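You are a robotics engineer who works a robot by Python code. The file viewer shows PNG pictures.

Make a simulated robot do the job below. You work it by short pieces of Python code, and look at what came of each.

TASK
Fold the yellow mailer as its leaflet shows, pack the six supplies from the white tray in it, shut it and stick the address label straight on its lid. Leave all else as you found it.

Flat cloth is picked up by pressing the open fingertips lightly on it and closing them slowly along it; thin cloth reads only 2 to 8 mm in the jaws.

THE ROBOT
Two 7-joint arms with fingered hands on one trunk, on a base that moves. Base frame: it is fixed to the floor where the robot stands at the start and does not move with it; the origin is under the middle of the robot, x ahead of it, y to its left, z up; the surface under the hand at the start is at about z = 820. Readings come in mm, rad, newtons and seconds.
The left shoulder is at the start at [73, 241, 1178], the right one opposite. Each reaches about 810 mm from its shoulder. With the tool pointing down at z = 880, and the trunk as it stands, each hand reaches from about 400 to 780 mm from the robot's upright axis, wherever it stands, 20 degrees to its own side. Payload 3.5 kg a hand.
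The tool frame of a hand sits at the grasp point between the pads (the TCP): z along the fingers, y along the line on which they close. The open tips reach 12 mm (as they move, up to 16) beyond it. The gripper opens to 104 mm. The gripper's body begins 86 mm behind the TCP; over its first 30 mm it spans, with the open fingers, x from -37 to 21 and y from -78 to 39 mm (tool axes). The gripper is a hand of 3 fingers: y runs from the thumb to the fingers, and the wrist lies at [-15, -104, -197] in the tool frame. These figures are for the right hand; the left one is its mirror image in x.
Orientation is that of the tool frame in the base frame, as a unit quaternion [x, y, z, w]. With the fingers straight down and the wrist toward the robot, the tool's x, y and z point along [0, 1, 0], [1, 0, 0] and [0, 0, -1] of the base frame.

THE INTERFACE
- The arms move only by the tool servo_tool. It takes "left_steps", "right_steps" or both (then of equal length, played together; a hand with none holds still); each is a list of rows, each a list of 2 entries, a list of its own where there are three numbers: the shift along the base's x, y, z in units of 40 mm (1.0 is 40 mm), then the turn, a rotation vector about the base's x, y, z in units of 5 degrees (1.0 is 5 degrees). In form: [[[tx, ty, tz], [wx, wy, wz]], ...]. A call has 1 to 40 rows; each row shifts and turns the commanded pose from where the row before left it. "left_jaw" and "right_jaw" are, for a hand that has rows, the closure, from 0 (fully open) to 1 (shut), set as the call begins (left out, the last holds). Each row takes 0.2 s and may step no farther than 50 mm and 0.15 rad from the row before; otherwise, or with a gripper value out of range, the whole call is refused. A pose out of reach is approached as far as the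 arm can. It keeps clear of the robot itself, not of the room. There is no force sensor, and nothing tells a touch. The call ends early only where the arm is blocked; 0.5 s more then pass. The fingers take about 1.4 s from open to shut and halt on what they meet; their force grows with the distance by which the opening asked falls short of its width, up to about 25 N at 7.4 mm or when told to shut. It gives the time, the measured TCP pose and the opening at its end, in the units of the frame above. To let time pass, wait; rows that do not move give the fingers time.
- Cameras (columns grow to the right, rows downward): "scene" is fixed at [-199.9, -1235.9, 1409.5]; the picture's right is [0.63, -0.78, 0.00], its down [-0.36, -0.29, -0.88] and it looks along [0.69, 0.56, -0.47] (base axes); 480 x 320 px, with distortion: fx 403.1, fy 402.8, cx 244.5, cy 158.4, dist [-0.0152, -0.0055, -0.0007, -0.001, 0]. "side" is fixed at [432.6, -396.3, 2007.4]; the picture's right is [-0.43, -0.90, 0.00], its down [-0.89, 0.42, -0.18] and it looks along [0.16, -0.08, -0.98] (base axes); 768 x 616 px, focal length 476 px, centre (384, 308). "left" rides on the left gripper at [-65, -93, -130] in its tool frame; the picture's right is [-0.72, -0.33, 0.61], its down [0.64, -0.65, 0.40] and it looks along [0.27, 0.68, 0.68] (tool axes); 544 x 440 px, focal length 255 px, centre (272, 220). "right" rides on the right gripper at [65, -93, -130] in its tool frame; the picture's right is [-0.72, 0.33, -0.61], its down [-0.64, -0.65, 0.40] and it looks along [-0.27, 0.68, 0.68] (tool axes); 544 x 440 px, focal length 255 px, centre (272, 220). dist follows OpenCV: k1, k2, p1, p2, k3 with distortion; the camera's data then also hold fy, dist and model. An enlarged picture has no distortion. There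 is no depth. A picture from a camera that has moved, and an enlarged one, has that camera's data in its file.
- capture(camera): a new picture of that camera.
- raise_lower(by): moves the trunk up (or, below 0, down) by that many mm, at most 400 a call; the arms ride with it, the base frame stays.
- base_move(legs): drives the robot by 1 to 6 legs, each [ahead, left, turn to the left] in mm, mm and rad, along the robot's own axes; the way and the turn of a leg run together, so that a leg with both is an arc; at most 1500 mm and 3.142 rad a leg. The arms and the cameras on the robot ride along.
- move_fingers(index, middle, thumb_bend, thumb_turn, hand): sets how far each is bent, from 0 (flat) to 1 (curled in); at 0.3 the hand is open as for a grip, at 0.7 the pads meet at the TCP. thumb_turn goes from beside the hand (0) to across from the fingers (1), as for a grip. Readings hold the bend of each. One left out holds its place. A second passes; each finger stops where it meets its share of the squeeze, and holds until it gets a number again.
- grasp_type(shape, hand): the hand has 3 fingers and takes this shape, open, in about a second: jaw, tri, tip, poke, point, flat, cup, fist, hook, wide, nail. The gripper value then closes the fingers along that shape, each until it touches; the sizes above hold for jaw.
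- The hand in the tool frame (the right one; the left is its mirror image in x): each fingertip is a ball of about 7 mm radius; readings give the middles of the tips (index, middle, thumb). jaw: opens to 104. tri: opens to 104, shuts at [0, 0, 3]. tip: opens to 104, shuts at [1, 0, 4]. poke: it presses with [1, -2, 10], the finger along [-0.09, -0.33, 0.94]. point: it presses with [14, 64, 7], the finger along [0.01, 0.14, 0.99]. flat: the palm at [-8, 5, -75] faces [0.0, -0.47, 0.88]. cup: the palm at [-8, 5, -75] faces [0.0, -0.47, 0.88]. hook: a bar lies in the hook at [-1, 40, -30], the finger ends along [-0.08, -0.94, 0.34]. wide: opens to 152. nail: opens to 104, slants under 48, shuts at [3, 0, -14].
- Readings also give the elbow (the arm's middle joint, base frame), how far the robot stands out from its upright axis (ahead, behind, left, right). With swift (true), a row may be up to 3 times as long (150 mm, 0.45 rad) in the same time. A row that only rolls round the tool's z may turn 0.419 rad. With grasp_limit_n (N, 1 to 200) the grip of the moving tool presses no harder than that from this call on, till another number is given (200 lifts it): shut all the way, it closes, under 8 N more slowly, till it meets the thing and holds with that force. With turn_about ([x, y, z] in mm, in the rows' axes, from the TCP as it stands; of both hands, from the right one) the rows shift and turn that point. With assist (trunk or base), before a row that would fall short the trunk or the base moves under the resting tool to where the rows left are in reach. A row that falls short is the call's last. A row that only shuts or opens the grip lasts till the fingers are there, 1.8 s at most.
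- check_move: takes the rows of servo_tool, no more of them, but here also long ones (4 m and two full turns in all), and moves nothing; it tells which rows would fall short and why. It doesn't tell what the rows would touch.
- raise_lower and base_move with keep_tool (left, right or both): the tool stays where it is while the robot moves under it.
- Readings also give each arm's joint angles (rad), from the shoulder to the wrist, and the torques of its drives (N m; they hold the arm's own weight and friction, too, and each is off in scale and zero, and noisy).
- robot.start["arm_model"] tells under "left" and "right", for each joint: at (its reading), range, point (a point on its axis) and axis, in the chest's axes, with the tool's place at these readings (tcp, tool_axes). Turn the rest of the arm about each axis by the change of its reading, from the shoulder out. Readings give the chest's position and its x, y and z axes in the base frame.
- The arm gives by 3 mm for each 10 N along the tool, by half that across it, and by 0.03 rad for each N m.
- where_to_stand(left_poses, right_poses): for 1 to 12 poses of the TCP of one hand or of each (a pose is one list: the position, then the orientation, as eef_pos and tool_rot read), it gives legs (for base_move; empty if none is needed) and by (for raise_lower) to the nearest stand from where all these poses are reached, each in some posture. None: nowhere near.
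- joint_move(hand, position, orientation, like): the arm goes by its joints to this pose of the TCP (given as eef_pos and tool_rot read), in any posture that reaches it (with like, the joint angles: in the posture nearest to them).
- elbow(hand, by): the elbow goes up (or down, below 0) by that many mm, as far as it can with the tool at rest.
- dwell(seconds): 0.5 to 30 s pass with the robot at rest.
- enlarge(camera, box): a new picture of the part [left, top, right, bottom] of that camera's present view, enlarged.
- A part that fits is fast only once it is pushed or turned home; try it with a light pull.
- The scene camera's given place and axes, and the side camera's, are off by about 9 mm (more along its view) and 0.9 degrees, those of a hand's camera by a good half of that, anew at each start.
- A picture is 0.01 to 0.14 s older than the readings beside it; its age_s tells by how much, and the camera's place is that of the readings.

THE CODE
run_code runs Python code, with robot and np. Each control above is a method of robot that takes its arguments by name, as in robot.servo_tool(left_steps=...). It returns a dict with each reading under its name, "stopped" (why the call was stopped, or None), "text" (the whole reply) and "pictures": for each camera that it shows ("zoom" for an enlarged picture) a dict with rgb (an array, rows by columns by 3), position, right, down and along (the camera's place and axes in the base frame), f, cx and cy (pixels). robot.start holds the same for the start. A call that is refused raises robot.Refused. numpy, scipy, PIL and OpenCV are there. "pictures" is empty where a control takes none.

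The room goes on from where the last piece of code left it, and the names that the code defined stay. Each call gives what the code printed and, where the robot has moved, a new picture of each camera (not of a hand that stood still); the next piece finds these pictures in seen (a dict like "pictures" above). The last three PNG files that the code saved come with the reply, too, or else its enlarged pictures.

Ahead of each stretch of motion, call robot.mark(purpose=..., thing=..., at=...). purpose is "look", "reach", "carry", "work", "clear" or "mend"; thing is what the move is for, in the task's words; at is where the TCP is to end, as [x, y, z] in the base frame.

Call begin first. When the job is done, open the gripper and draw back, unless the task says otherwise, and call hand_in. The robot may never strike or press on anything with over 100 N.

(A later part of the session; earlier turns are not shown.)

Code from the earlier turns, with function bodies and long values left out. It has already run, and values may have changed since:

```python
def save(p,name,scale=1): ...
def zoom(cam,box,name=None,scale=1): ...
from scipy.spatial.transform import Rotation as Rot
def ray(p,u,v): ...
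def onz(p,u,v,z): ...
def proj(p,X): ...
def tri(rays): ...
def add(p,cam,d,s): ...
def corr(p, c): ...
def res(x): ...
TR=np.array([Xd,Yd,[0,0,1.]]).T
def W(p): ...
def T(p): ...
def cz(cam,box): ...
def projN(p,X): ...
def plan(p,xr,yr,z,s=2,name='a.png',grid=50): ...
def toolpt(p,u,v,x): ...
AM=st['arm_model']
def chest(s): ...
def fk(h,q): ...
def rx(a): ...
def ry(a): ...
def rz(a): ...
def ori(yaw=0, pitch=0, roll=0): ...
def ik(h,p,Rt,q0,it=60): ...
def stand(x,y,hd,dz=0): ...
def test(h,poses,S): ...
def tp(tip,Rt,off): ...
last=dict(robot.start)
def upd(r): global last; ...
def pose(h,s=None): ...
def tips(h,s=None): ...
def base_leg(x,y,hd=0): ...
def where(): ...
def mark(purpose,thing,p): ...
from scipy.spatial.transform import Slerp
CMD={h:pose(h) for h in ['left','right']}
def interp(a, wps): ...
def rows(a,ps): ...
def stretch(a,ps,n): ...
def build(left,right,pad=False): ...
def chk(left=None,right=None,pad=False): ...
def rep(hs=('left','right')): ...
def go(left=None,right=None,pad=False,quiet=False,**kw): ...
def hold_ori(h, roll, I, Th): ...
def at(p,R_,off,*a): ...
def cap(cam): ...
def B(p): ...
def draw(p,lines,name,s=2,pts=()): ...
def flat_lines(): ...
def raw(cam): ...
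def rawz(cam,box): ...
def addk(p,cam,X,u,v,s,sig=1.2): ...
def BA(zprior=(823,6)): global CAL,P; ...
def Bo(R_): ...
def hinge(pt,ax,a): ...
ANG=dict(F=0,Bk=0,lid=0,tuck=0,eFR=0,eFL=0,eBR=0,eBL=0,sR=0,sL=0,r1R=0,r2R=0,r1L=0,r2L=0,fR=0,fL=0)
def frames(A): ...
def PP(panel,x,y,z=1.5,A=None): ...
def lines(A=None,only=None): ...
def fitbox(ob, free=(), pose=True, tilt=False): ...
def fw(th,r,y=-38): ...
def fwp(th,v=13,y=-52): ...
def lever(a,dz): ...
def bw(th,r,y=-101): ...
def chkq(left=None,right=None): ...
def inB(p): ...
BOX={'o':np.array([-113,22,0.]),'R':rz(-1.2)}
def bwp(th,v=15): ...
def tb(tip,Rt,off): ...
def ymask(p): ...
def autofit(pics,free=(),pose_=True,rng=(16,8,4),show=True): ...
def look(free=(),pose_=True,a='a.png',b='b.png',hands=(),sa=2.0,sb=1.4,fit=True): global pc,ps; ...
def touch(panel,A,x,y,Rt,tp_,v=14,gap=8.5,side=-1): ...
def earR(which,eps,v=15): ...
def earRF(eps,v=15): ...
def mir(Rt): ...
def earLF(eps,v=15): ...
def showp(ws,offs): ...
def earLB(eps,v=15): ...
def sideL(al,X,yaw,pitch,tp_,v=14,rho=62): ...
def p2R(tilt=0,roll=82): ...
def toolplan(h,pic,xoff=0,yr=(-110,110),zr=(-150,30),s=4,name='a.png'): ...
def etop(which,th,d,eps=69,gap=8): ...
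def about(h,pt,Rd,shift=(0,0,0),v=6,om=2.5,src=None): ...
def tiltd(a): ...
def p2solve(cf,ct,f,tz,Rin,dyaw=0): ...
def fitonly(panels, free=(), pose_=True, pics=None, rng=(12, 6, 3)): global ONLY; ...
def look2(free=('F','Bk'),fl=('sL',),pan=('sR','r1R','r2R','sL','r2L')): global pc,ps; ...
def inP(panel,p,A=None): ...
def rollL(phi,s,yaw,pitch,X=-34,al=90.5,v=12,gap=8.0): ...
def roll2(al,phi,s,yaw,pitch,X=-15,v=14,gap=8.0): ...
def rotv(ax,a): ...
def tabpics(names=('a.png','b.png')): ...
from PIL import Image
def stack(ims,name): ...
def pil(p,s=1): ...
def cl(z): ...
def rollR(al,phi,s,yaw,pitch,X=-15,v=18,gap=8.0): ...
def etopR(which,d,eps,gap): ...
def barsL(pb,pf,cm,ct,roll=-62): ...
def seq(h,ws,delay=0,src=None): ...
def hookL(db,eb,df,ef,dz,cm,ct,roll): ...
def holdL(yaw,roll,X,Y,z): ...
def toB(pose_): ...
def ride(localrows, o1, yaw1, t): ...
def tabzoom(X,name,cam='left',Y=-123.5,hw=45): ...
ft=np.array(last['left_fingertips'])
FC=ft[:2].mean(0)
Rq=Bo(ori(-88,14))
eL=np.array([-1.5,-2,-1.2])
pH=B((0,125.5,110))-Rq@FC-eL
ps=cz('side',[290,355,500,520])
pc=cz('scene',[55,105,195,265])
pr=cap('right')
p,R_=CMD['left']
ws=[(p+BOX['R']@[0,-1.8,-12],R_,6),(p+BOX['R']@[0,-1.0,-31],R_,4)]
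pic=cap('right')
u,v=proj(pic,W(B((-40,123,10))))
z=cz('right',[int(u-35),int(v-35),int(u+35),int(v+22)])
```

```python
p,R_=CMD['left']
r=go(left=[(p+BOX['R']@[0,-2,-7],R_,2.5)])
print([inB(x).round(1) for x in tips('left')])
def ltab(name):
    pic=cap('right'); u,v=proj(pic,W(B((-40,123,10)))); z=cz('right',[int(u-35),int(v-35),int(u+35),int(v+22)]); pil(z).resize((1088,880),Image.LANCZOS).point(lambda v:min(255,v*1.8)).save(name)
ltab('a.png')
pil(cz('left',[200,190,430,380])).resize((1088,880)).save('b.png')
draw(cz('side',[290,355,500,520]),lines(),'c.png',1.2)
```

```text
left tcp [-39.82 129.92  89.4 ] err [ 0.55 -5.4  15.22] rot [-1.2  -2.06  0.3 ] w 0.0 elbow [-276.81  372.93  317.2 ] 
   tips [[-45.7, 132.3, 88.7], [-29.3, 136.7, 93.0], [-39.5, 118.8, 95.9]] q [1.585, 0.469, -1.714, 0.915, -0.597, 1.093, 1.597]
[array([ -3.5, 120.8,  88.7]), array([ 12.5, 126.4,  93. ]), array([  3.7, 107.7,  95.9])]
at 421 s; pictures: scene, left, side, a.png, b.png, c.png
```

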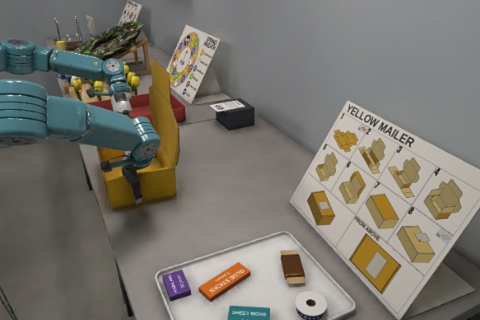

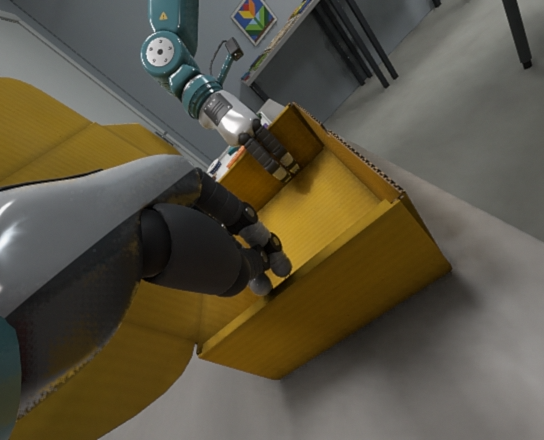

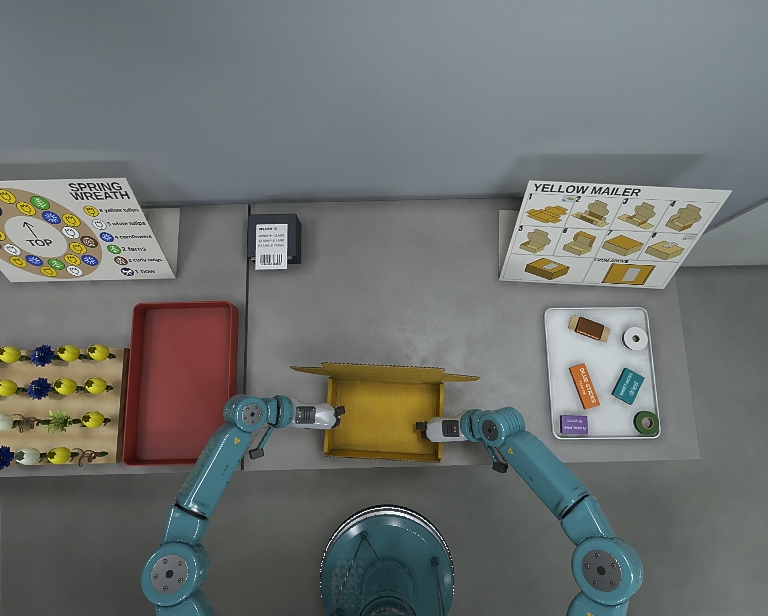

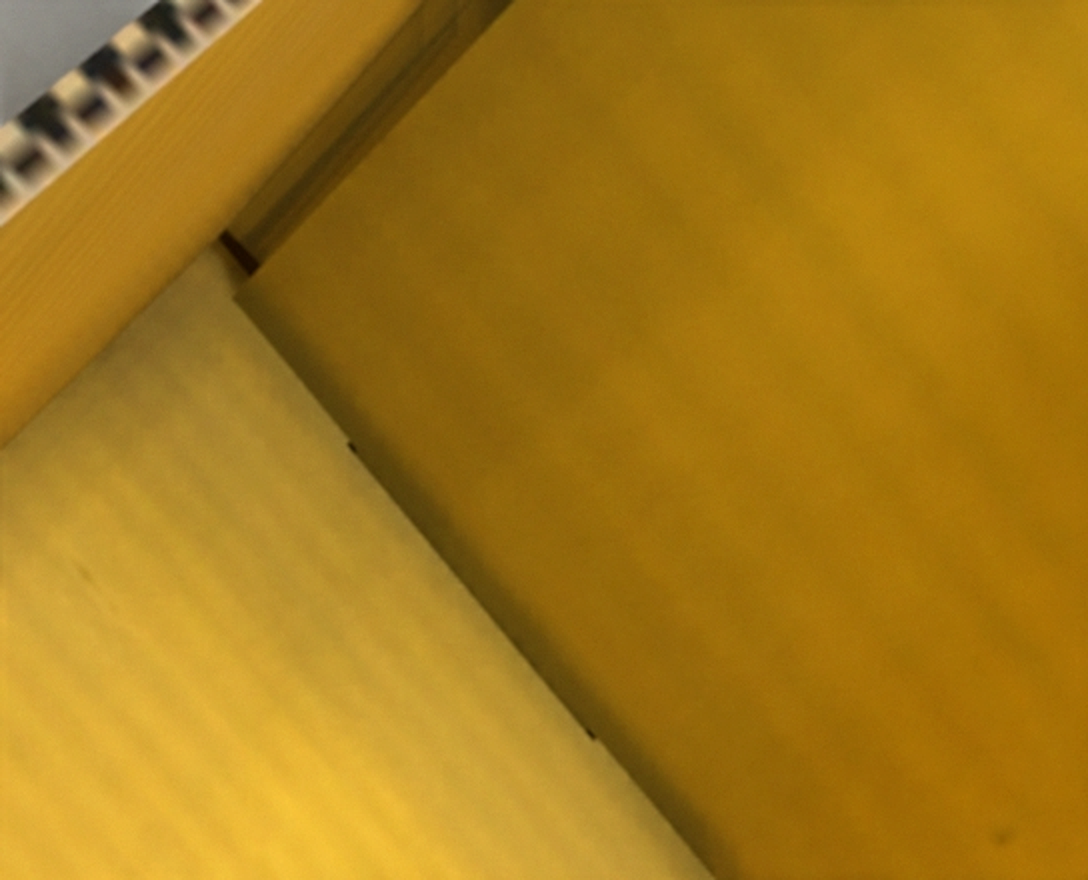

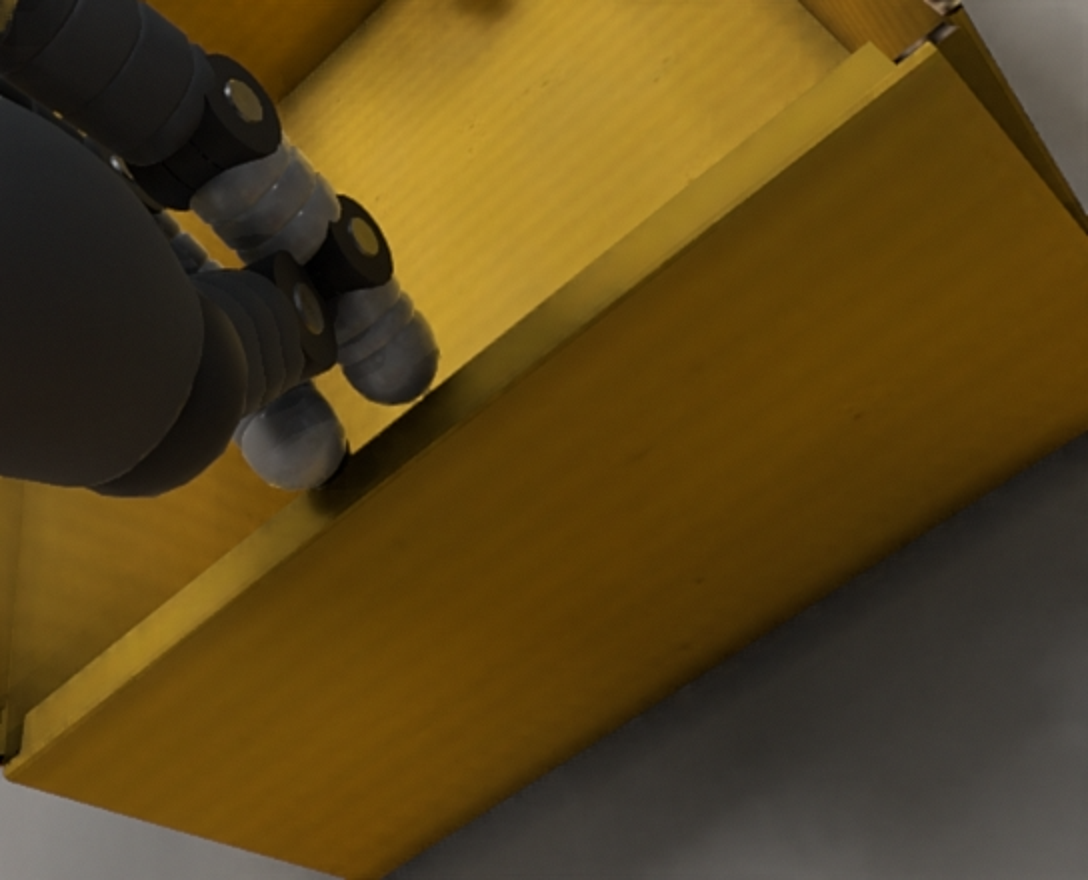

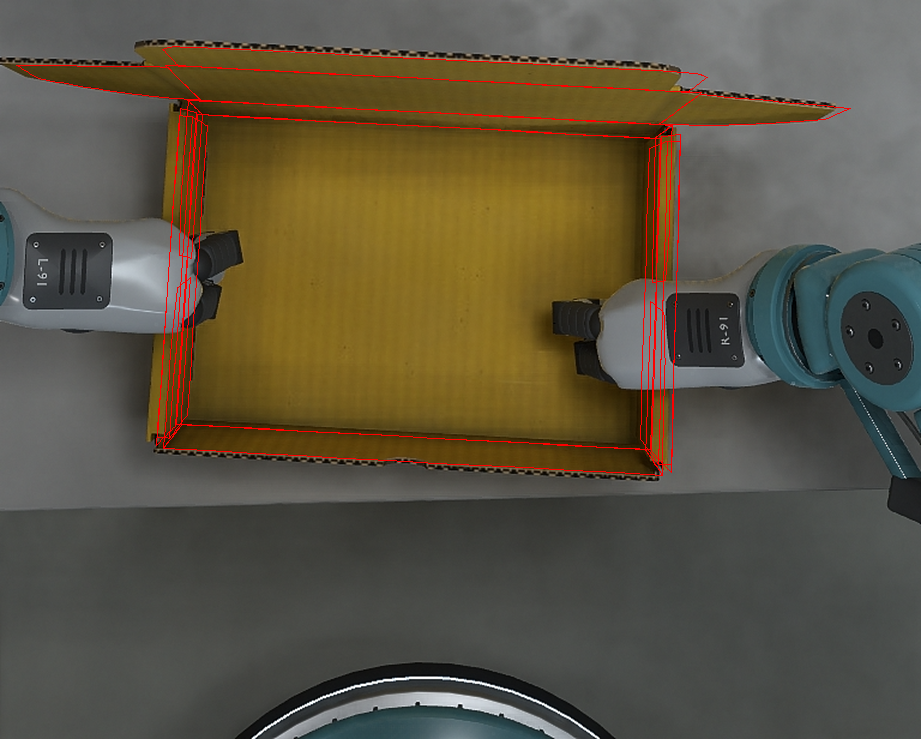

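```python
p,R_=CMD['left']
mark('clear','left roll of the mailer',p+[0,0,45])
r=go(left=[(p+BOX['R']@[0,1,24],R_,6),(p+BOX['R']@[0,4,45],R_,11)])
ltab('a.png')
t1=cz('side',[535,295,675,450]); t2=cz('scene',[145,220,375,320])
print(np.asarray(t1['rgb']).shape,np.asarray(t2['rgb']).shape)
plan(t1,(-130,230),(-680,-370),15,3,'b.png'); pil(t2).resize((1440,960),Image.LANCZOS).save('c.png')
```

```text
left tcp [-40.8 136.4 118.1] err [-0.74 -2.91 -1.08] rot [-0.79 -1.18  0.19] w 0.0 elbow [-281.43  381.59  334.8 ] 
   tips [[-46.7, 138.8, 117.5], [-30.5, 142.7, 118.8], [-40.2, 125.8, 125.5]] q [1.646, 0.504, -1.716, 0.967, -0.606, 1.121, 1.665]
(616, 768, 3) (320, 480, 3)
at 423 s; pictures: scene, left, side, a.png, b.png, c.png
```

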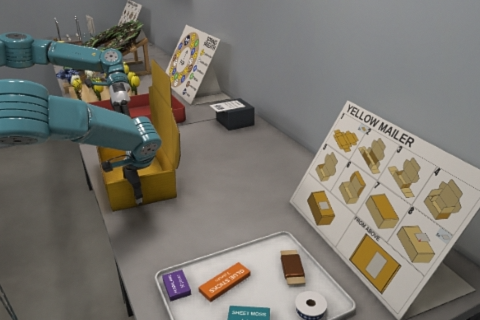

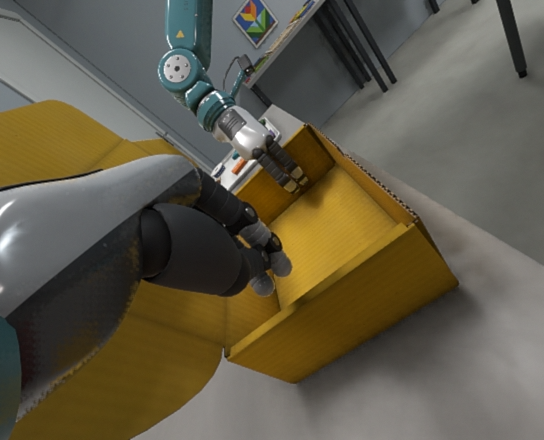

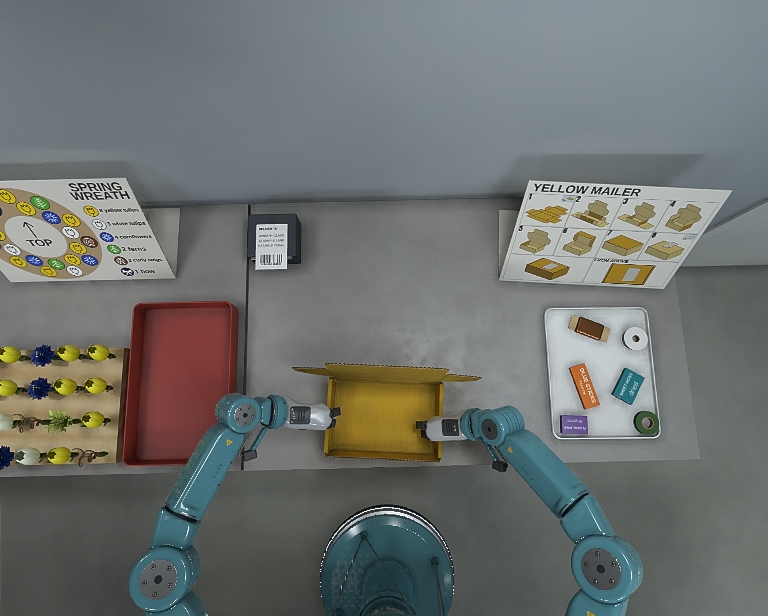

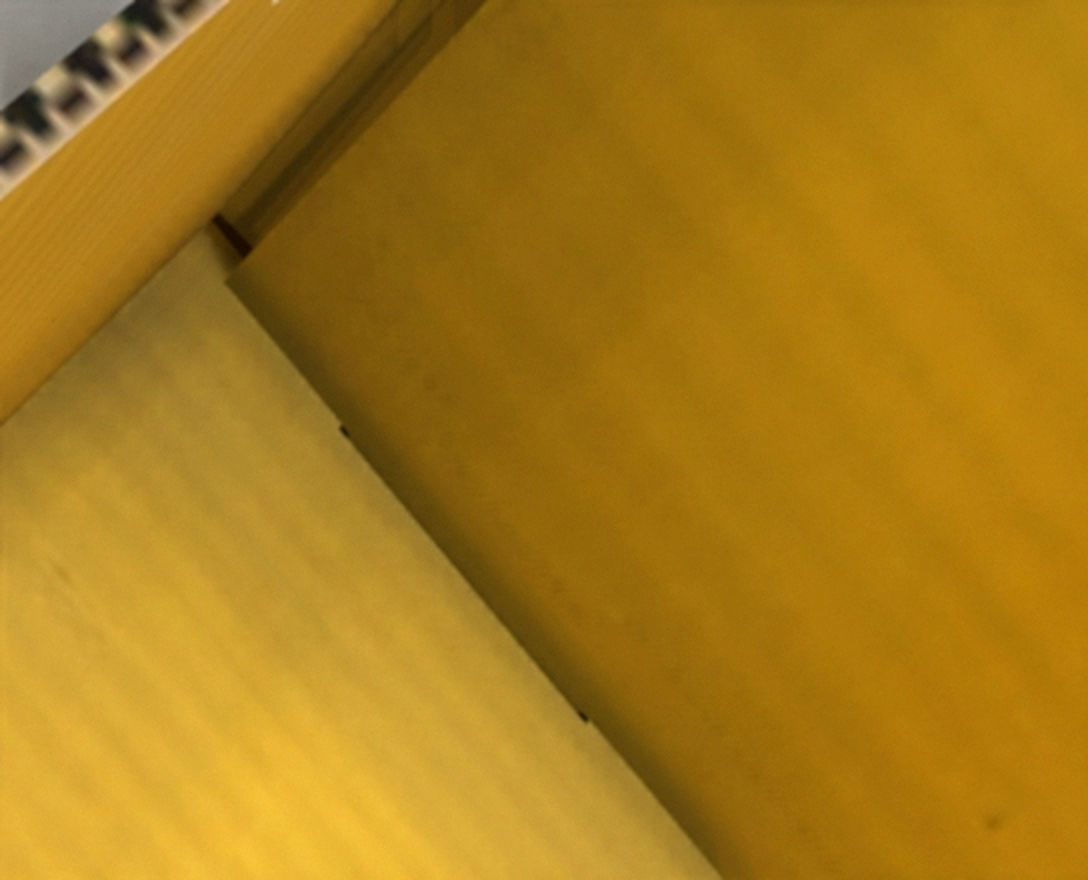

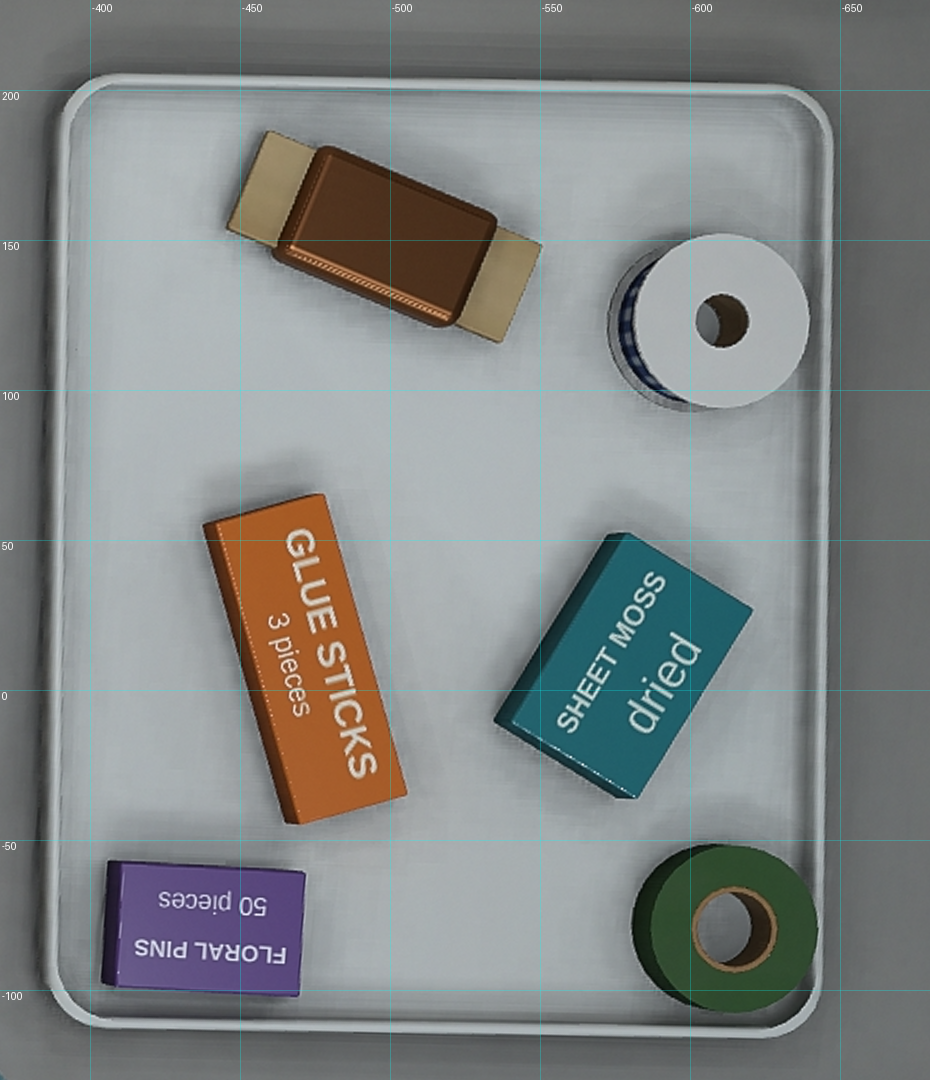

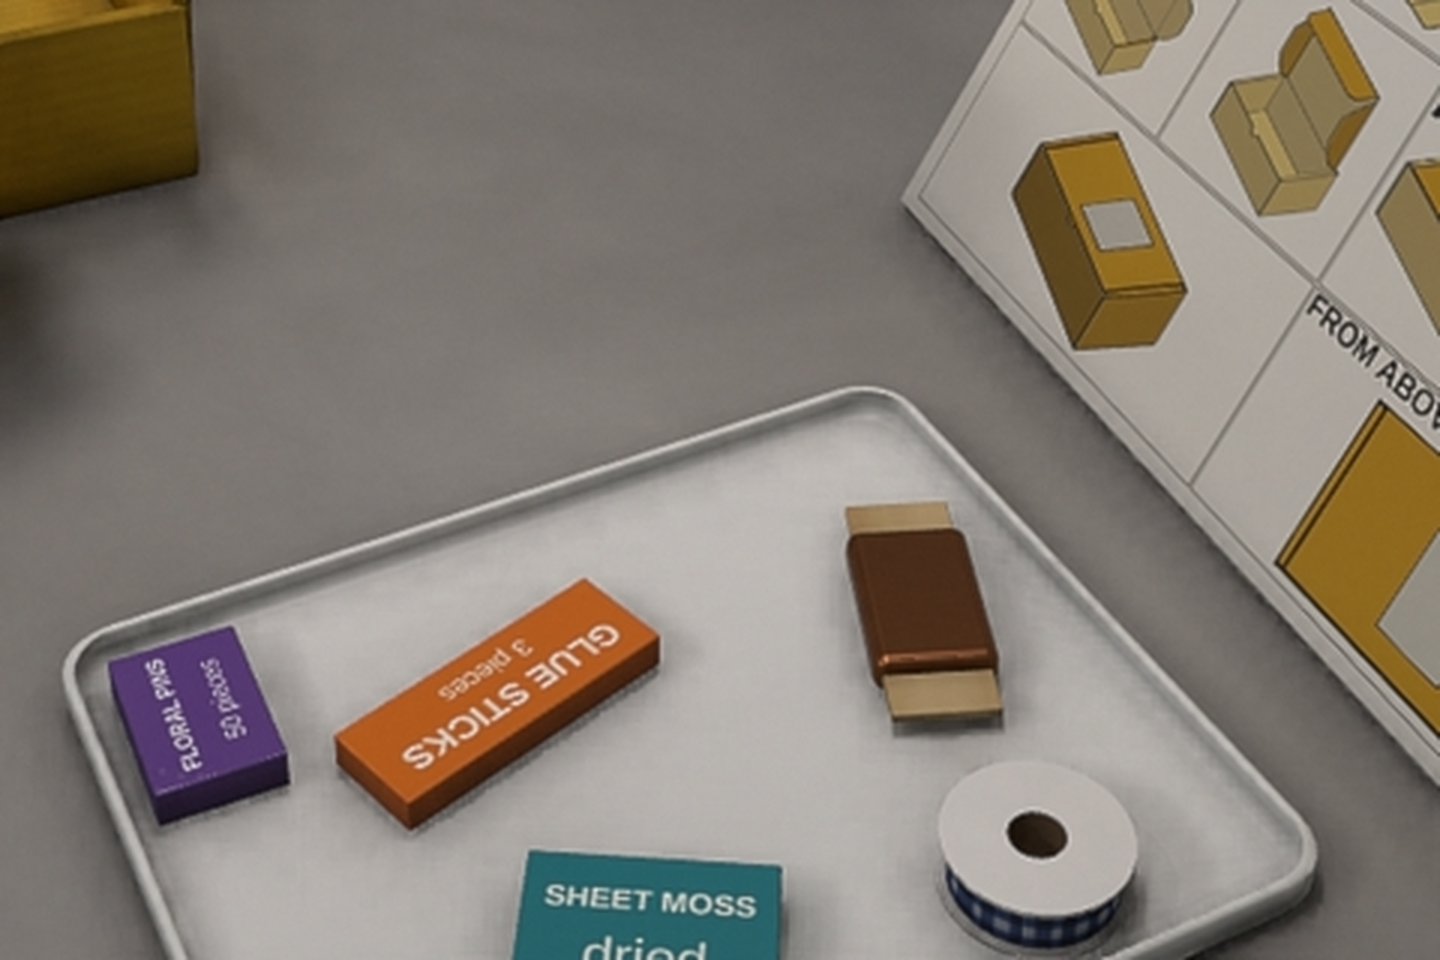

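```python
def trip(uvplan,uvs):
    P=W([230-uvplan[1]/3,-370-uvplan[0]/3,15]); o=np.array(t1['position']); d=(P-o)/np.linalg.norm(P-o)
    X,e=tri([(o,d),ray(t2,uvs[0]/3,uvs[1]/3)]); return T(X).round(1),e
for n,a,b in [('glueA',(214,520),(585,578)),('glueB',(324,494),(659,634)),('glueC',(407,793),(409,800)),('glueD',(298,824),(336,738)),('glueDbot',(286,822),(338,768)),
 ('pinA',(122,861),(235,627)),('pinB',(305,872),(288,753)),('pinC',(299,996),(153,793)),('pinD',(117,987),(110,661)),
 ('mossA',(629,533),(781,865)),('mossD',(513,722),(530,850)),('spool',(722,321),(1038,835)),
 ('padA',(269,131),(947,503)),('padB',(227,229),(846,508)),('padC',(500,343),(893,717)),('padD',(542,245),(1001,708)),('padtop',(386,232),(922,596))]:
    print(n,*trip(a,b))
print(T(t1['position']),T(t2['position']))
for nm,top,bot in (('glueB',(659,634),(659,665)),('glueC',(409,800),(410,828)),('pinB',(288,753),(290,785)),('pinC',(153,793),(160,824))):
    print(nm,(bot[1]-top[1])/3/t2['f']*np.linalg.norm(T(t2['position'])-[0,-490,10])/np.cos(np.arcsin((T(t2['position'])[2]-10)/np.linalg.norm(T(t2['position'])-[0,-490,10]))))
print({k:v for k,v in last.items() if 'stand' in k or 'chest' in k or 'robot' in k})
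pr=cap('left'); u,v=proj(pr,W([40,-520,10])); pil(cz('left',[int(u-45),int(v-35),int(u+45),int(v+35)])).save('a.png')
```

```text
glueA [  56.5 -441.1   15.5] [0.2, 0.2]
glueB [  65.3 -477.2   17. ] [0.1, 0.1]
glueC [ -34.2 -504.9   16.8] [0.1, 0.1]
glueD [ -44.3 -469.5   14.9] [0.4, 0.4]
glueDbot [ -44.4 -470.2    3. ] [0.1, 0.1]
pinA [ -56.6 -410.2   16.5] [0.3, 0.3]
pinB [ -60.3 -470.8   17.3] [0.2, 0.2]
pinC [-101.9 -468.3   18.2] [0.2, 0.2]
pinD [ -98.1 -408.    18. ] [0.6, 0.6]
mossA [  52.4 -578.3   17.9] [0.2, 0.2]
mossD [ -10.4 -539.7   17.9] [0.3, 0.3]
spool [ 122.5 -606.7   22.6] [0.3, 0.3]
padA [ 187.3 -461.2   11.7] [0.4, 0.4]
padB [ 154.5 -447.2   11.6] [0.4, 0.4]
padC [ 116.3 -538.4   11.5] [0.3, 0.3]
padD [ 148.5 -551.8   12.5] [0.2, 0.2]
padtop [ 152.8 -499.    14.2] [0.0, 0.0]
[   5.86   12.1  1188.76] [ -221.43 -1025.66   597.82]
glueB 14.515611709899801
glueC 13.110875092812721
pinB 14.983857248928823
pinC 14.515611709899801
{'robot x, y, heading': [-144.0, -122.9, -0.424], 'stands out': [650.0, 240.0, 428.0, 433.0], 'chest position': [-90.7, -146.7, 1179.7], 'chest axes': [[0.9015, -0.4065, -0.1487], [0.4111, 0.9116, 0.0], [0.1356, -0.0612, 0.9889]]}
at 423 s; pictures: a.png
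```

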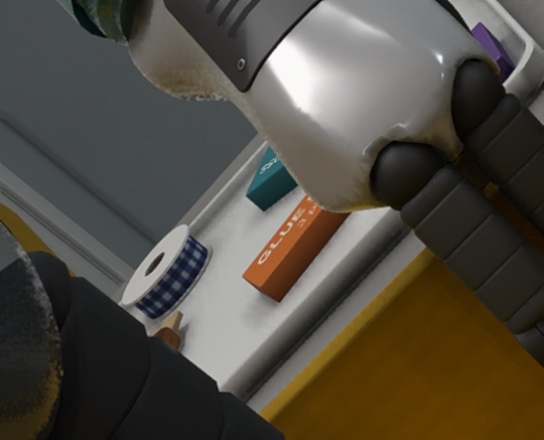

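```python
for n,a,b in [('rimFL',(62,110),(0,0))]: pass
ps=cz('side',[290,355,500,520]);pc=cz('scene',[55,105,195,265])
fitonly(('F','fL','fR','sL','sR','lid','tuck'),('Bk','F'),pics=[ps,pc])
# rim height: match the rim's centre line in both views
for z in (10,14,18):
    L=[np.array([[203,-410,z],[200,-625,z]]),np.array([[180,-392,z],[-90,-387.5,z]]),np.array([[-110.5,-405,z],[-114,-620,z]])]
    o=T(t1['position'])
    L=[[o+(np.array([x[0],x[1],15.])-o)*(z-o[2])/(15-o[2]) for x in l] for l in L]
    draw(t2,L,'abc'[(10,14,18).index(z)]+'.png',2)
```

```text
auto {'x': -52.5, 'y': 15.8, 'yaw': -4.2, 'Bk': 86.0, 'F': 88.6} n 222 med 0.91
at 423 s; pictures: a.png, b.png, c.png
```

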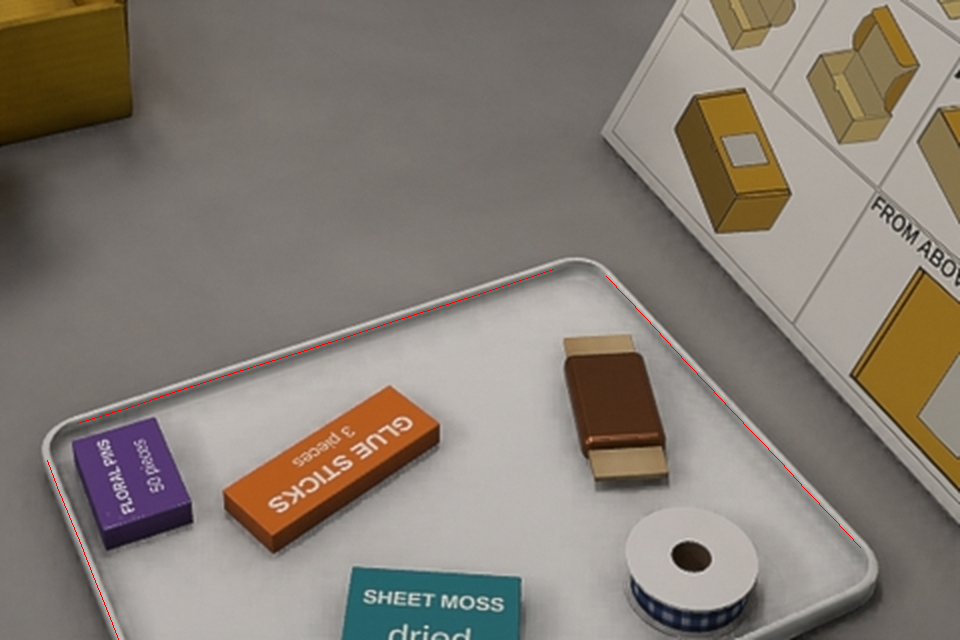

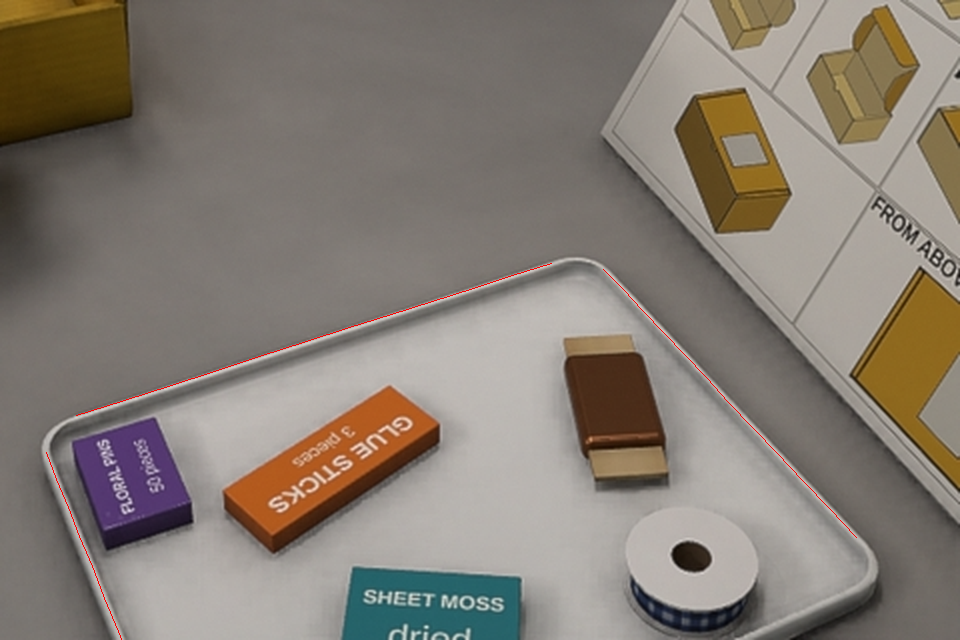

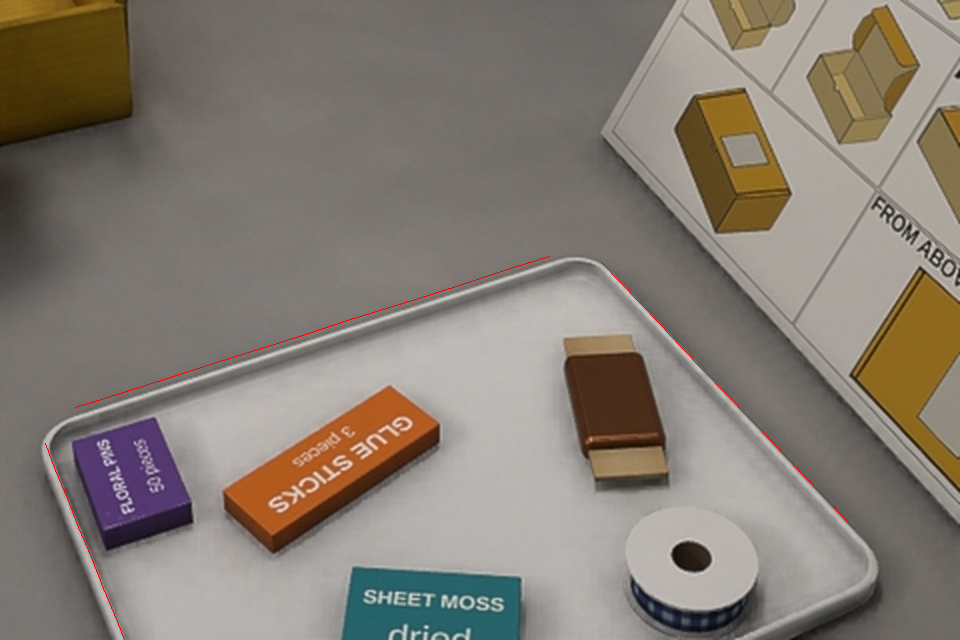

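```python
YB=np.degrees(np.arctan2(BOX['R'][1,0],BOX['R'][0,0]))
IT={'glue':dict(c=(10.8,-473.2),yaw=105.7,w=37,top=16.3,to=(5,62),ty=90,base=3),
 'moss':dict(c=(8.2,-579.6),yaw=58.4,w=48.5,top=18,to=(-2,-54),ty=90,base=3),
 'spool':dict(c=(122.5,-606.7),yaw=15,w=54,top=22.6,to=(0,7),ty=0,base=3),
 'paddle':dict(c=(151.7,-499.6),yaw=-22.7,w=41,top=17,to=(5,62),ty=90,base=17),
 'tape':dict(c=(-79.7+20*np.cos(.35),-613.5+20*np.sin(.35)),yaw=20,w=16,top=16,to=(20,7),ty=0,base=23),
 'pins':dict(c=(-79.2,-439.3),yaw=-93.5,w=60.5,top=17.5,to=(-2,-54),ty=0,base=18)}
P={}
for k,v in IT.items():
    P[k]=(np.array([*v['c'],14.]),ori(v['yaw'])); P[k+'_up']=(np.array([*v['c'],110.]),ori(v['yaw']))
    P[k+'_hi']=(B((*v['to'],120)),Bo(ori(v['ty']))); P[k+'_to']=(B((*v['to'],11+v['base'])),Bo(ori(v['ty'])))
print(AM['right']['range'])
test('right',P,stand(-480,-170,0))
```

```text
[[-1.15192, 2.96706], [-0.40143, 2.56563], [-2.56563, 2.56563], [0.03491, 2.51327], [-2.86234, 2.86234], [-2.00713, 2.00713], [-3.00197, 3.00197]]
  glue err 0.000 q [ 0.9  0.7 -0.7  1.2  1.6 -1.7 -1.6] elbow [-224.68 -600.7   206.45] reach 509
  glue_up err 0.000 q [ 1.1  0.8 -0.6  1.3  1.7 -1.8 -1.4] elbow [-214.34 -612.19  238.21] reach 491
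  glue_hi err 0.001 q [ 1.3 -0.4 -1.1  1.   1.  -1.2 -0.3] elbow [-157.04 -272.82  255.76] reach 535
  glue_to err 0.001 q [ 1.1 -0.4 -1.2  0.8  1.  -1.  -0.5] elbow [-178.97 -268.46  216.46] reach 553
  moss err 0.000 q [ 0.8  1.2 -0.8  1.4  1.8 -1.1 -1.1] elbow [-309.88 -679.95  256.93] reach 481
  moss_up err 0.000 q [ 0.9  1.2 -0.7  1.5  1.8 -1.2 -0.9] elbow [-312.76 -690.84  290.47] reach 462
  moss_hi err 0.000 q [ 1.3  0.  -1.2  1.6  1.2 -1.3 -0.1] elbow [-129.91 -399.03  235.34] reach 448
  moss_to err 0.000 q [ 1.1  0.1 -1.3  1.5  1.1 -1.1 -0.3] elbow [-155.5  -401.86  187.66] reach 469
  spool err 0.000 q [ 1.   1.  -0.9  1.2  1.3 -0.9 -0.2] elbow [-252.46 -646.03  244.7 ] reach 515
  spool_up err 0.000 q [ 1.2  1.  -0.9  1.3  1.3 -1.1 -0.1] elbow [-252.86 -659.69  279.86] reach 497
  spool_hi err 0.041 q [ 1.4 -0.4 -1.4  1.3  0.6 -1.8  1.6] elbow [-153.15 -266.57  276.89] reach 496
  spool_to err 0.039 q [ 1.1 -0.4 -1.5  1.2  0.2 -1.7  1.5] elbow [-190.55 -266.47  200.71] reach 515
  paddle err 0.000 q [ 1.1  0.7 -1.   1.4  0.6 -1.2  1. ] elbow [-204.   -591.43  222.8 ] reach 484
  paddle_up err 0.000 q [ 1.2  0.8 -1.   1.5  0.7 -1.4  1. ] elbow [-194.1  -602.38  258.93] reach 464
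  paddle_hi err 0.001 q [ 1.4 -0.3 -1.3  1.   1.3 -1.1 -0.3] elbow [-143.23 -283.92  279.96] reach 535
  paddle_to err 0.000 q [ 1.3 -0.4 -1.3  0.9  1.2 -1.  -0.4] elbow [-161.93 -277.48  238.58] reach 549
  tape err 0.000 q [ 0.8  1.6 -1.2  1.9  1.4 -0.4  0. ] elbow [-390.73 -712.97  349.53] reach 382
  tape_up err 0.000 q [ 0.9  1.7 -1.1  2.   1.6 -0.6 -0.1] elbow [-417.45 -711.98  383.77] reach 357
  tape_hi err 0.033 q [ 1.4 -0.4 -1.4  1.2  0.5 -1.8  1.6] elbow [-152.72 -266.66  278.16] reach 505
  tape_to err 0.038 q [ 1.2 -0.4 -1.4  1.1  0.3 -1.7  1.5] elbow [-178.98 -266.54  218.45] reach 518
  pins err 0.001 q [ 1.4  0.7 -1.7  2.   1.1 -2.   2.9] elbow [-177.93 -591.14  276.16] reach 359
  pins_up err 0.001 q [ 1.8  0.7 -1.8  2.1  1.4 -2.   3. ] elbow [-168.71 -595.83  365.18] reach 333
  pins_hi err 0.000 q [ 1.8 -0.2 -1.8  1.6  1.1 -1.6  2. ] elbow [-121.43 -315.36  377.45] reach 441
  pins_to err 0.001 q [ 1.7 -0.3 -1.9  1.5  0.9 -1.5  2. ] elbow [-125.89 -304.09  326.61] reach 458
at 423 s; pictures: none, as the robot has not moved
```

```python
IT['pins']['yaw']=86.5; IT['spool']['ty']=8; IT['tape']['ty']=8
def mkP():
    P={}
    for k in ('glue','paddle','moss','pins','spool','tape'):
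        v=IT[k]
        P[k]=(np.array([*v['c'],14.]),ori(v['yaw']))
        P[k+'_to']=(B((*v['to'],11+v['base'])),Bo(ori(v['ty'])))
    return P
for s in ((-490,-110,0),(-490,-150,10)):
    print(s); test('right',mkP(),stand(*s))
def poseB(p,R_): return [float(x) for x in np.r_[W(p),Rot.from_matrix(TR@R_).as_quat()]]
r=robot.where_to_stand(right_poses=[poseB(*v) for v in mkP().values()]); print(r['text'])
```

```text
(-490, -110, 0)
  glue err 0.000 q [ 1.   0.7 -0.6  1.   1.6 -1.8 -1.8] elbow [-224.83 -542.41  221.99] reach 540
  glue_to err 0.001 q [ 1.  -0.2 -1.   1.1  0.9 -1.2 -0.5] elbow [-186.45 -262.04  180.62] reach 520
  paddle err 0.000 q [ 0.9  0.6 -0.5  1.2  0.4 -1.2  0.6] elbow [-226.56 -510.22  182.65] reach 504
  paddle_to err 0.000 q [ 1.1 -0.2 -1.1  1.2  1.  -1.2 -0.4] elbow [-176.63 -267.52  191.63] reach 517
  moss err 0.000 q [ 0.8  1.1 -0.6  1.1  1.8 -1.3 -1.3] elbow [-303.19 -607.67  243.03] reach 524
  moss_to err 0.000 q [ 1.   0.2 -1.1  1.6  1.1 -1.2 -0.4] elbow [-184.3  -385.11  165.15] reach 445
  pins err 0.000 q [ 0.7  1.2 -0.8  1.7  1.9 -1.2 -1.3] elbow [-334.4  -625.33  258.38] reach 423
  pins_to err 0.000 q [ 0.8 -0.1 -1.1  1.7 -0.1 -1.9  1.2] elbow [-237.08 -293.02  118.62] reach 418
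  spool err 0.000 q [ 1.   0.8 -0.6  0.8  1.3 -1.  -0.6] elbow [-240.85 -565.61  235.94] reach 553
  spool_to err 0.000 q [ 0.8 -0.2 -1.2  1.5 -0.  -1.7  1.2] elbow [-225.49 -260.3   138.9 ] reach 462
  tape err 0.000 q [-0.1  1.7 -0.3  1.7  2.  -0.4 -0.6] elbow [-388.09 -651.86  364.65] reach 429
  tape_to err 1.326 q [-1.2  2.6  1.2  2.   0.8 -1.5  2.2] elbow [-157.55 -492.56  415.44] reach 360
(-490, -150, 10)
  glue err 0.000 q [ 0.7  1.  -0.4  1.3  1.7 -1.7 -1.6] elbow [-225.17 -595.45  214.15] reach 495
  glue_to err 0.000 q [ 1.  -0.1 -1.   1.2  0.8 -1.2 -0.3] elbow [-159.33 -275.6   169.04] reach 507
  paddle err 0.000 q [ 0.6  0.8 -0.3  1.5  0.4 -1.3  0.8] elbow [-215.69 -553.86  171.84] reach 461
  paddle_to err 0.000 q [ 1.1 -0.1 -1.1  1.3  0.9 -1.2 -0.3] elbow [-145.65 -281.91  182.9 ] reach 504
  moss err 0.000 q [ 0.4  1.5 -0.6  1.4  2.2 -0.9 -1.3] elbow [-293.3  -662.77  315.18] reach 480
  moss_to err 0.000 q [ 0.9  0.3 -1.   1.7  1.  -1.2 -0.2] elbow [-153.9  -396.6   151.39] reach 425
  pins err 0.000 q [ 0.3  1.5 -0.6  1.9  2.  -0.9 -1.3] elbow [-296.63 -664.82  324.31] reach 379
  pins_to err 0.000 q [ 0.7 -0.1 -1.   1.8 -0.2 -1.9  1.2] elbow [-222.28 -292.    107.8 ] reach 413
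  spool err 0.000 q [ 0.6  1.1 -0.4  1.2  1.4 -0.9 -0.3] elbow [-252.08 -625.09  239.62] reach 508
  spool_to err 0.000 q [ 0.8 -0.2 -1.1  1.5 -0.1 -1.8  1.2] elbow [-209.29 -261.32  129.41] reach 459
  tape err 0.000 q [ 0.3  1.9 -1.1  1.9  0.1  0.1  1.5] elbow [-325.67 -662.66  432.28] reach 388
  tape_to err 0.000 q [ 0.9 -0.2 -1.1  1.5 -0.1 -1.8  1.1] elbow [-193.66 -259.7   142.84] reach 462
legs: [[150.0, -150.0, 0.0]]
by: -200.0
at 423 s; pictures: scene, side
```

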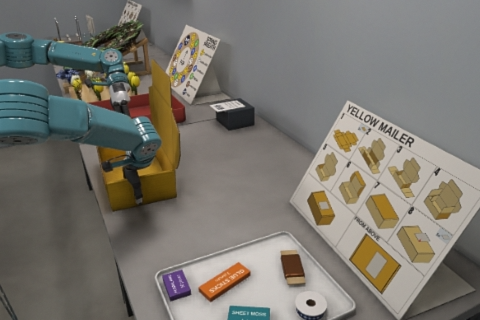

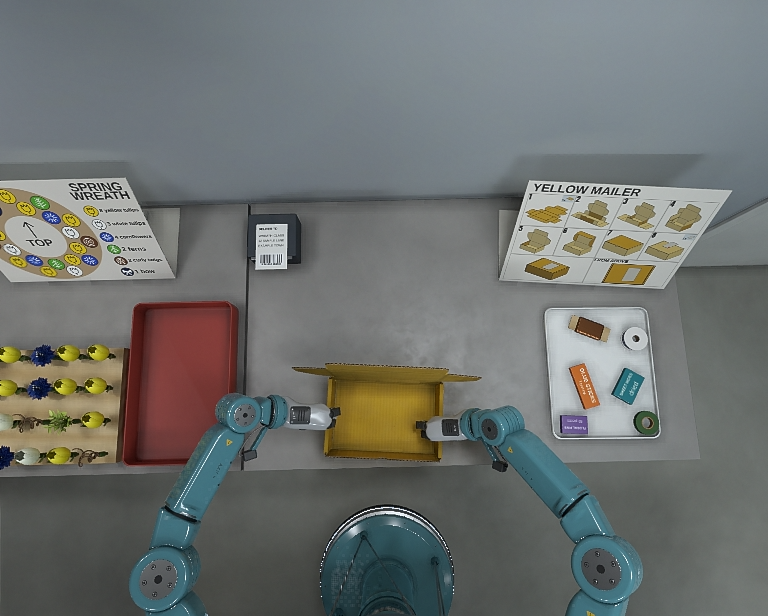

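```python
where()
bx,by,bh=last['robot x, y, heading']; b0=T([bx,by,0]); tgt=np.array([-490,-125.]); d=np.r_[tgt-b0[:2],0]; print(d)
pr_,Rr=CMD['right']; pl_,Rl=CMD['left']
hov=np.array([10.8,-473.2,115])
wr=[(pr_+[0,0,92],Rr,24),(hov-d,ori(100),38)]
wl=[(np.array([-130,240,190.]),ori(-80,12),36),(np.array([-170,270,215.])-d,ori(-70,10),40)]
if chk(left=wl,right=wr):
    mark('reach','glue sticks',hov)
    r=go(left=wl,right=wr,left_jaw=0.65)
    leg=base_leg(*tgt); print(leg)
    r=upd(robot.base_move(legs=[leg])); print(r['text'][:200]); where()
    for h in CMD: CMD[h]=pose(h)
    rep()
```

```text
base [-633.6    20.41] hd 0.3 chest [-575.23   20.91  359.9 ]
[ 143.6  -145.41    0.  ]
12 rows: every row is in reach
left tcp [-315.57  413.27  215.3 ] err [-1.98 -2.15  0.3 ] rot [-0.36 -1.21 -0.08] w 12.7 elbow [-624.8   555.44  327.  ] 
   tips [[-322.4, 413.1, 218.9], [-309.0, 420.9, 222.7], [-311.5, 405.3, 225.4]] q [2.073, 1.902, -1.716, 2.028, -0.86, 1.375, 2.049]
right tcp [-129.77 -330.69  117.2 ] err [ 3.03 -2.9   2.2 ] rot [-0.27 -0.68  0.66] w 35.9 elbow [-366.3  -456.21  390.3 ] 
   tips [[-141.1, -306.4, 113.5], [-122.9, -304.3, 112.5], [-124.6, -356.3, 115.0]] q [1.979, 0.97, -2.155, 1.248, -0.641, 1.318, 1.393]
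[143.2723393095837, -145.7354651585924, -0.004483779417032097]
time_s: 428.9
left_eef_pos: [377.6, -93.6, 1035.1]
left_tool_rot: [0.995, -0.041, 0.004, 0.094]
left_width: 12.7
left_shape: jaw
left_bend: [0.74, 0.76, 0.79, 1.0]
left_fingertips: [[-6.4, -1.4, -4.0]
base [-488.2 -127. ] hd -0.1 chest [-434.45 -127.95  360.2 ]
left tcp [-171.33  263.79  215.3 ] err [0. 0. 0.] rot [0. 0. 0.] w 12.7 elbow [-483.87  408.4   328.3 ] 
   tips [[-178.1, 263.6, 218.9], [-164.7, 271.4, 222.6], [-167.2, 255.8, 225.4]] q [2.073, 1.902, -1.716, 2.028, -0.86, 1.375, 2.049]
right tcp [  11.03 -479.11  117.4 ] err [0. 0. 0.] rot [0. 0. 0.] w 35.9 elbow [-227.07 -606.01  389.4 ] 
   tips [[-0.3, -454.8, 113.7], [18.0, -452.7, 112.7], [16.1, -504.7, 115.1]] q [1.977, 0.97, -2.157, 1.248, -0.642, 1.316, 1.393]
at 429 s; pictures: scene, right, left, side
```

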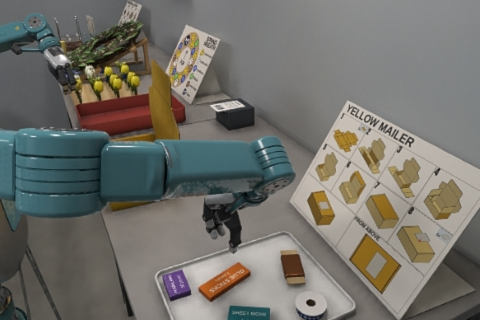

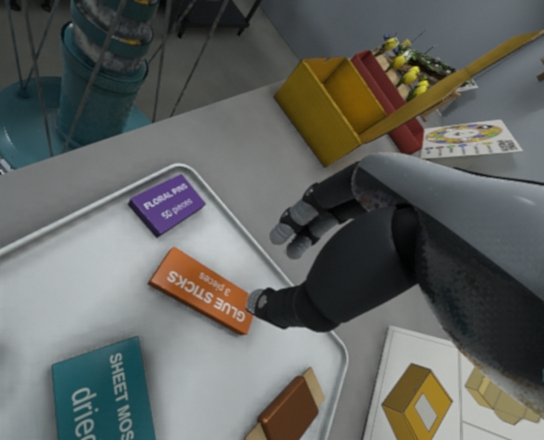

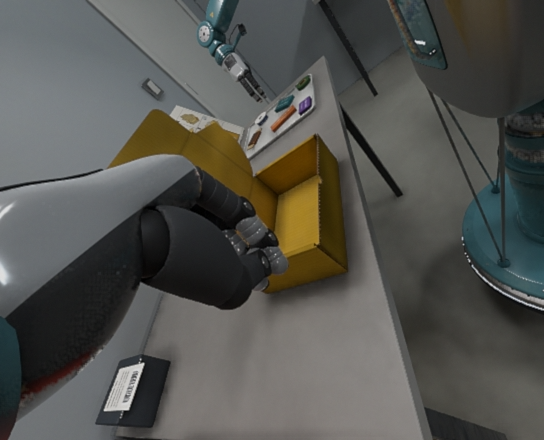

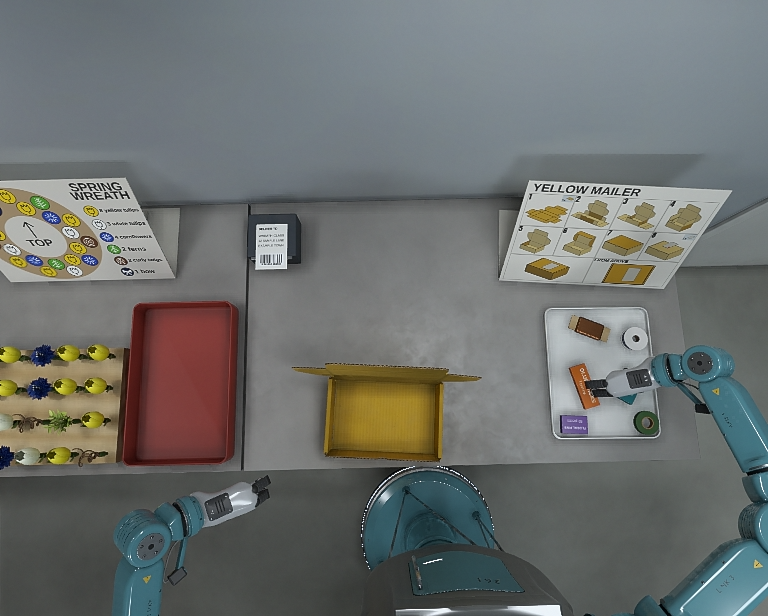

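```python
def rect(c,yawlong,L,Wd,z):
    R_=rz(yawlong); return [np.array([*c,z])+R_@[a*L/2,b*Wd/2,0] for a,b in ((1,1),(1,-1),(-1,-1),(-1,1),(1,1))]
def circ(c,r,z): return [np.array([c[0]+r*np.cos(a),c[1]+r*np.sin(a),z]) for a in np.linspace(0,2*np.pi,25)]
OUT=[rect((10.8,-473.2),15.7,103.5,37,16.3),rect((-79.2,-439.3),86.5,60.5,41.6,17.5),rect((8.2,-579.6),-31.6,73.7,48.5,18),circ((122.5,-606.7),29,22.6),rect((151.7,-499.6),67.3,99,35,11.7),circ((-79.7,-613.5),28,16),circ((-79.7,-613.5),12,16)]
pr=cap('right'); draw(pr,OUT+lines(only=('F','sR','Bk','fR')),'a.png',2,tips('right'))
ps=cz('side',[290,355,500,520]);pc=cap('left')
fitonly(('F','fL','fR','sL','sR','lid','tuck'),('Bk','F'),pics=[ps,pc,pr])
draw(ps,lines(),'b.png',1.2); draw(cz('side',[535,295,675,450]),OUT,'c.png',1.2,tips('right'))
```

```text
auto {'x': -49.4, 'y': 16.2, 'yaw': -4.2, 'Bk': 86.7, 'F': 86.8} n 407 med 1.27
at 435 s; pictures: a.png, b.png, c.png
```

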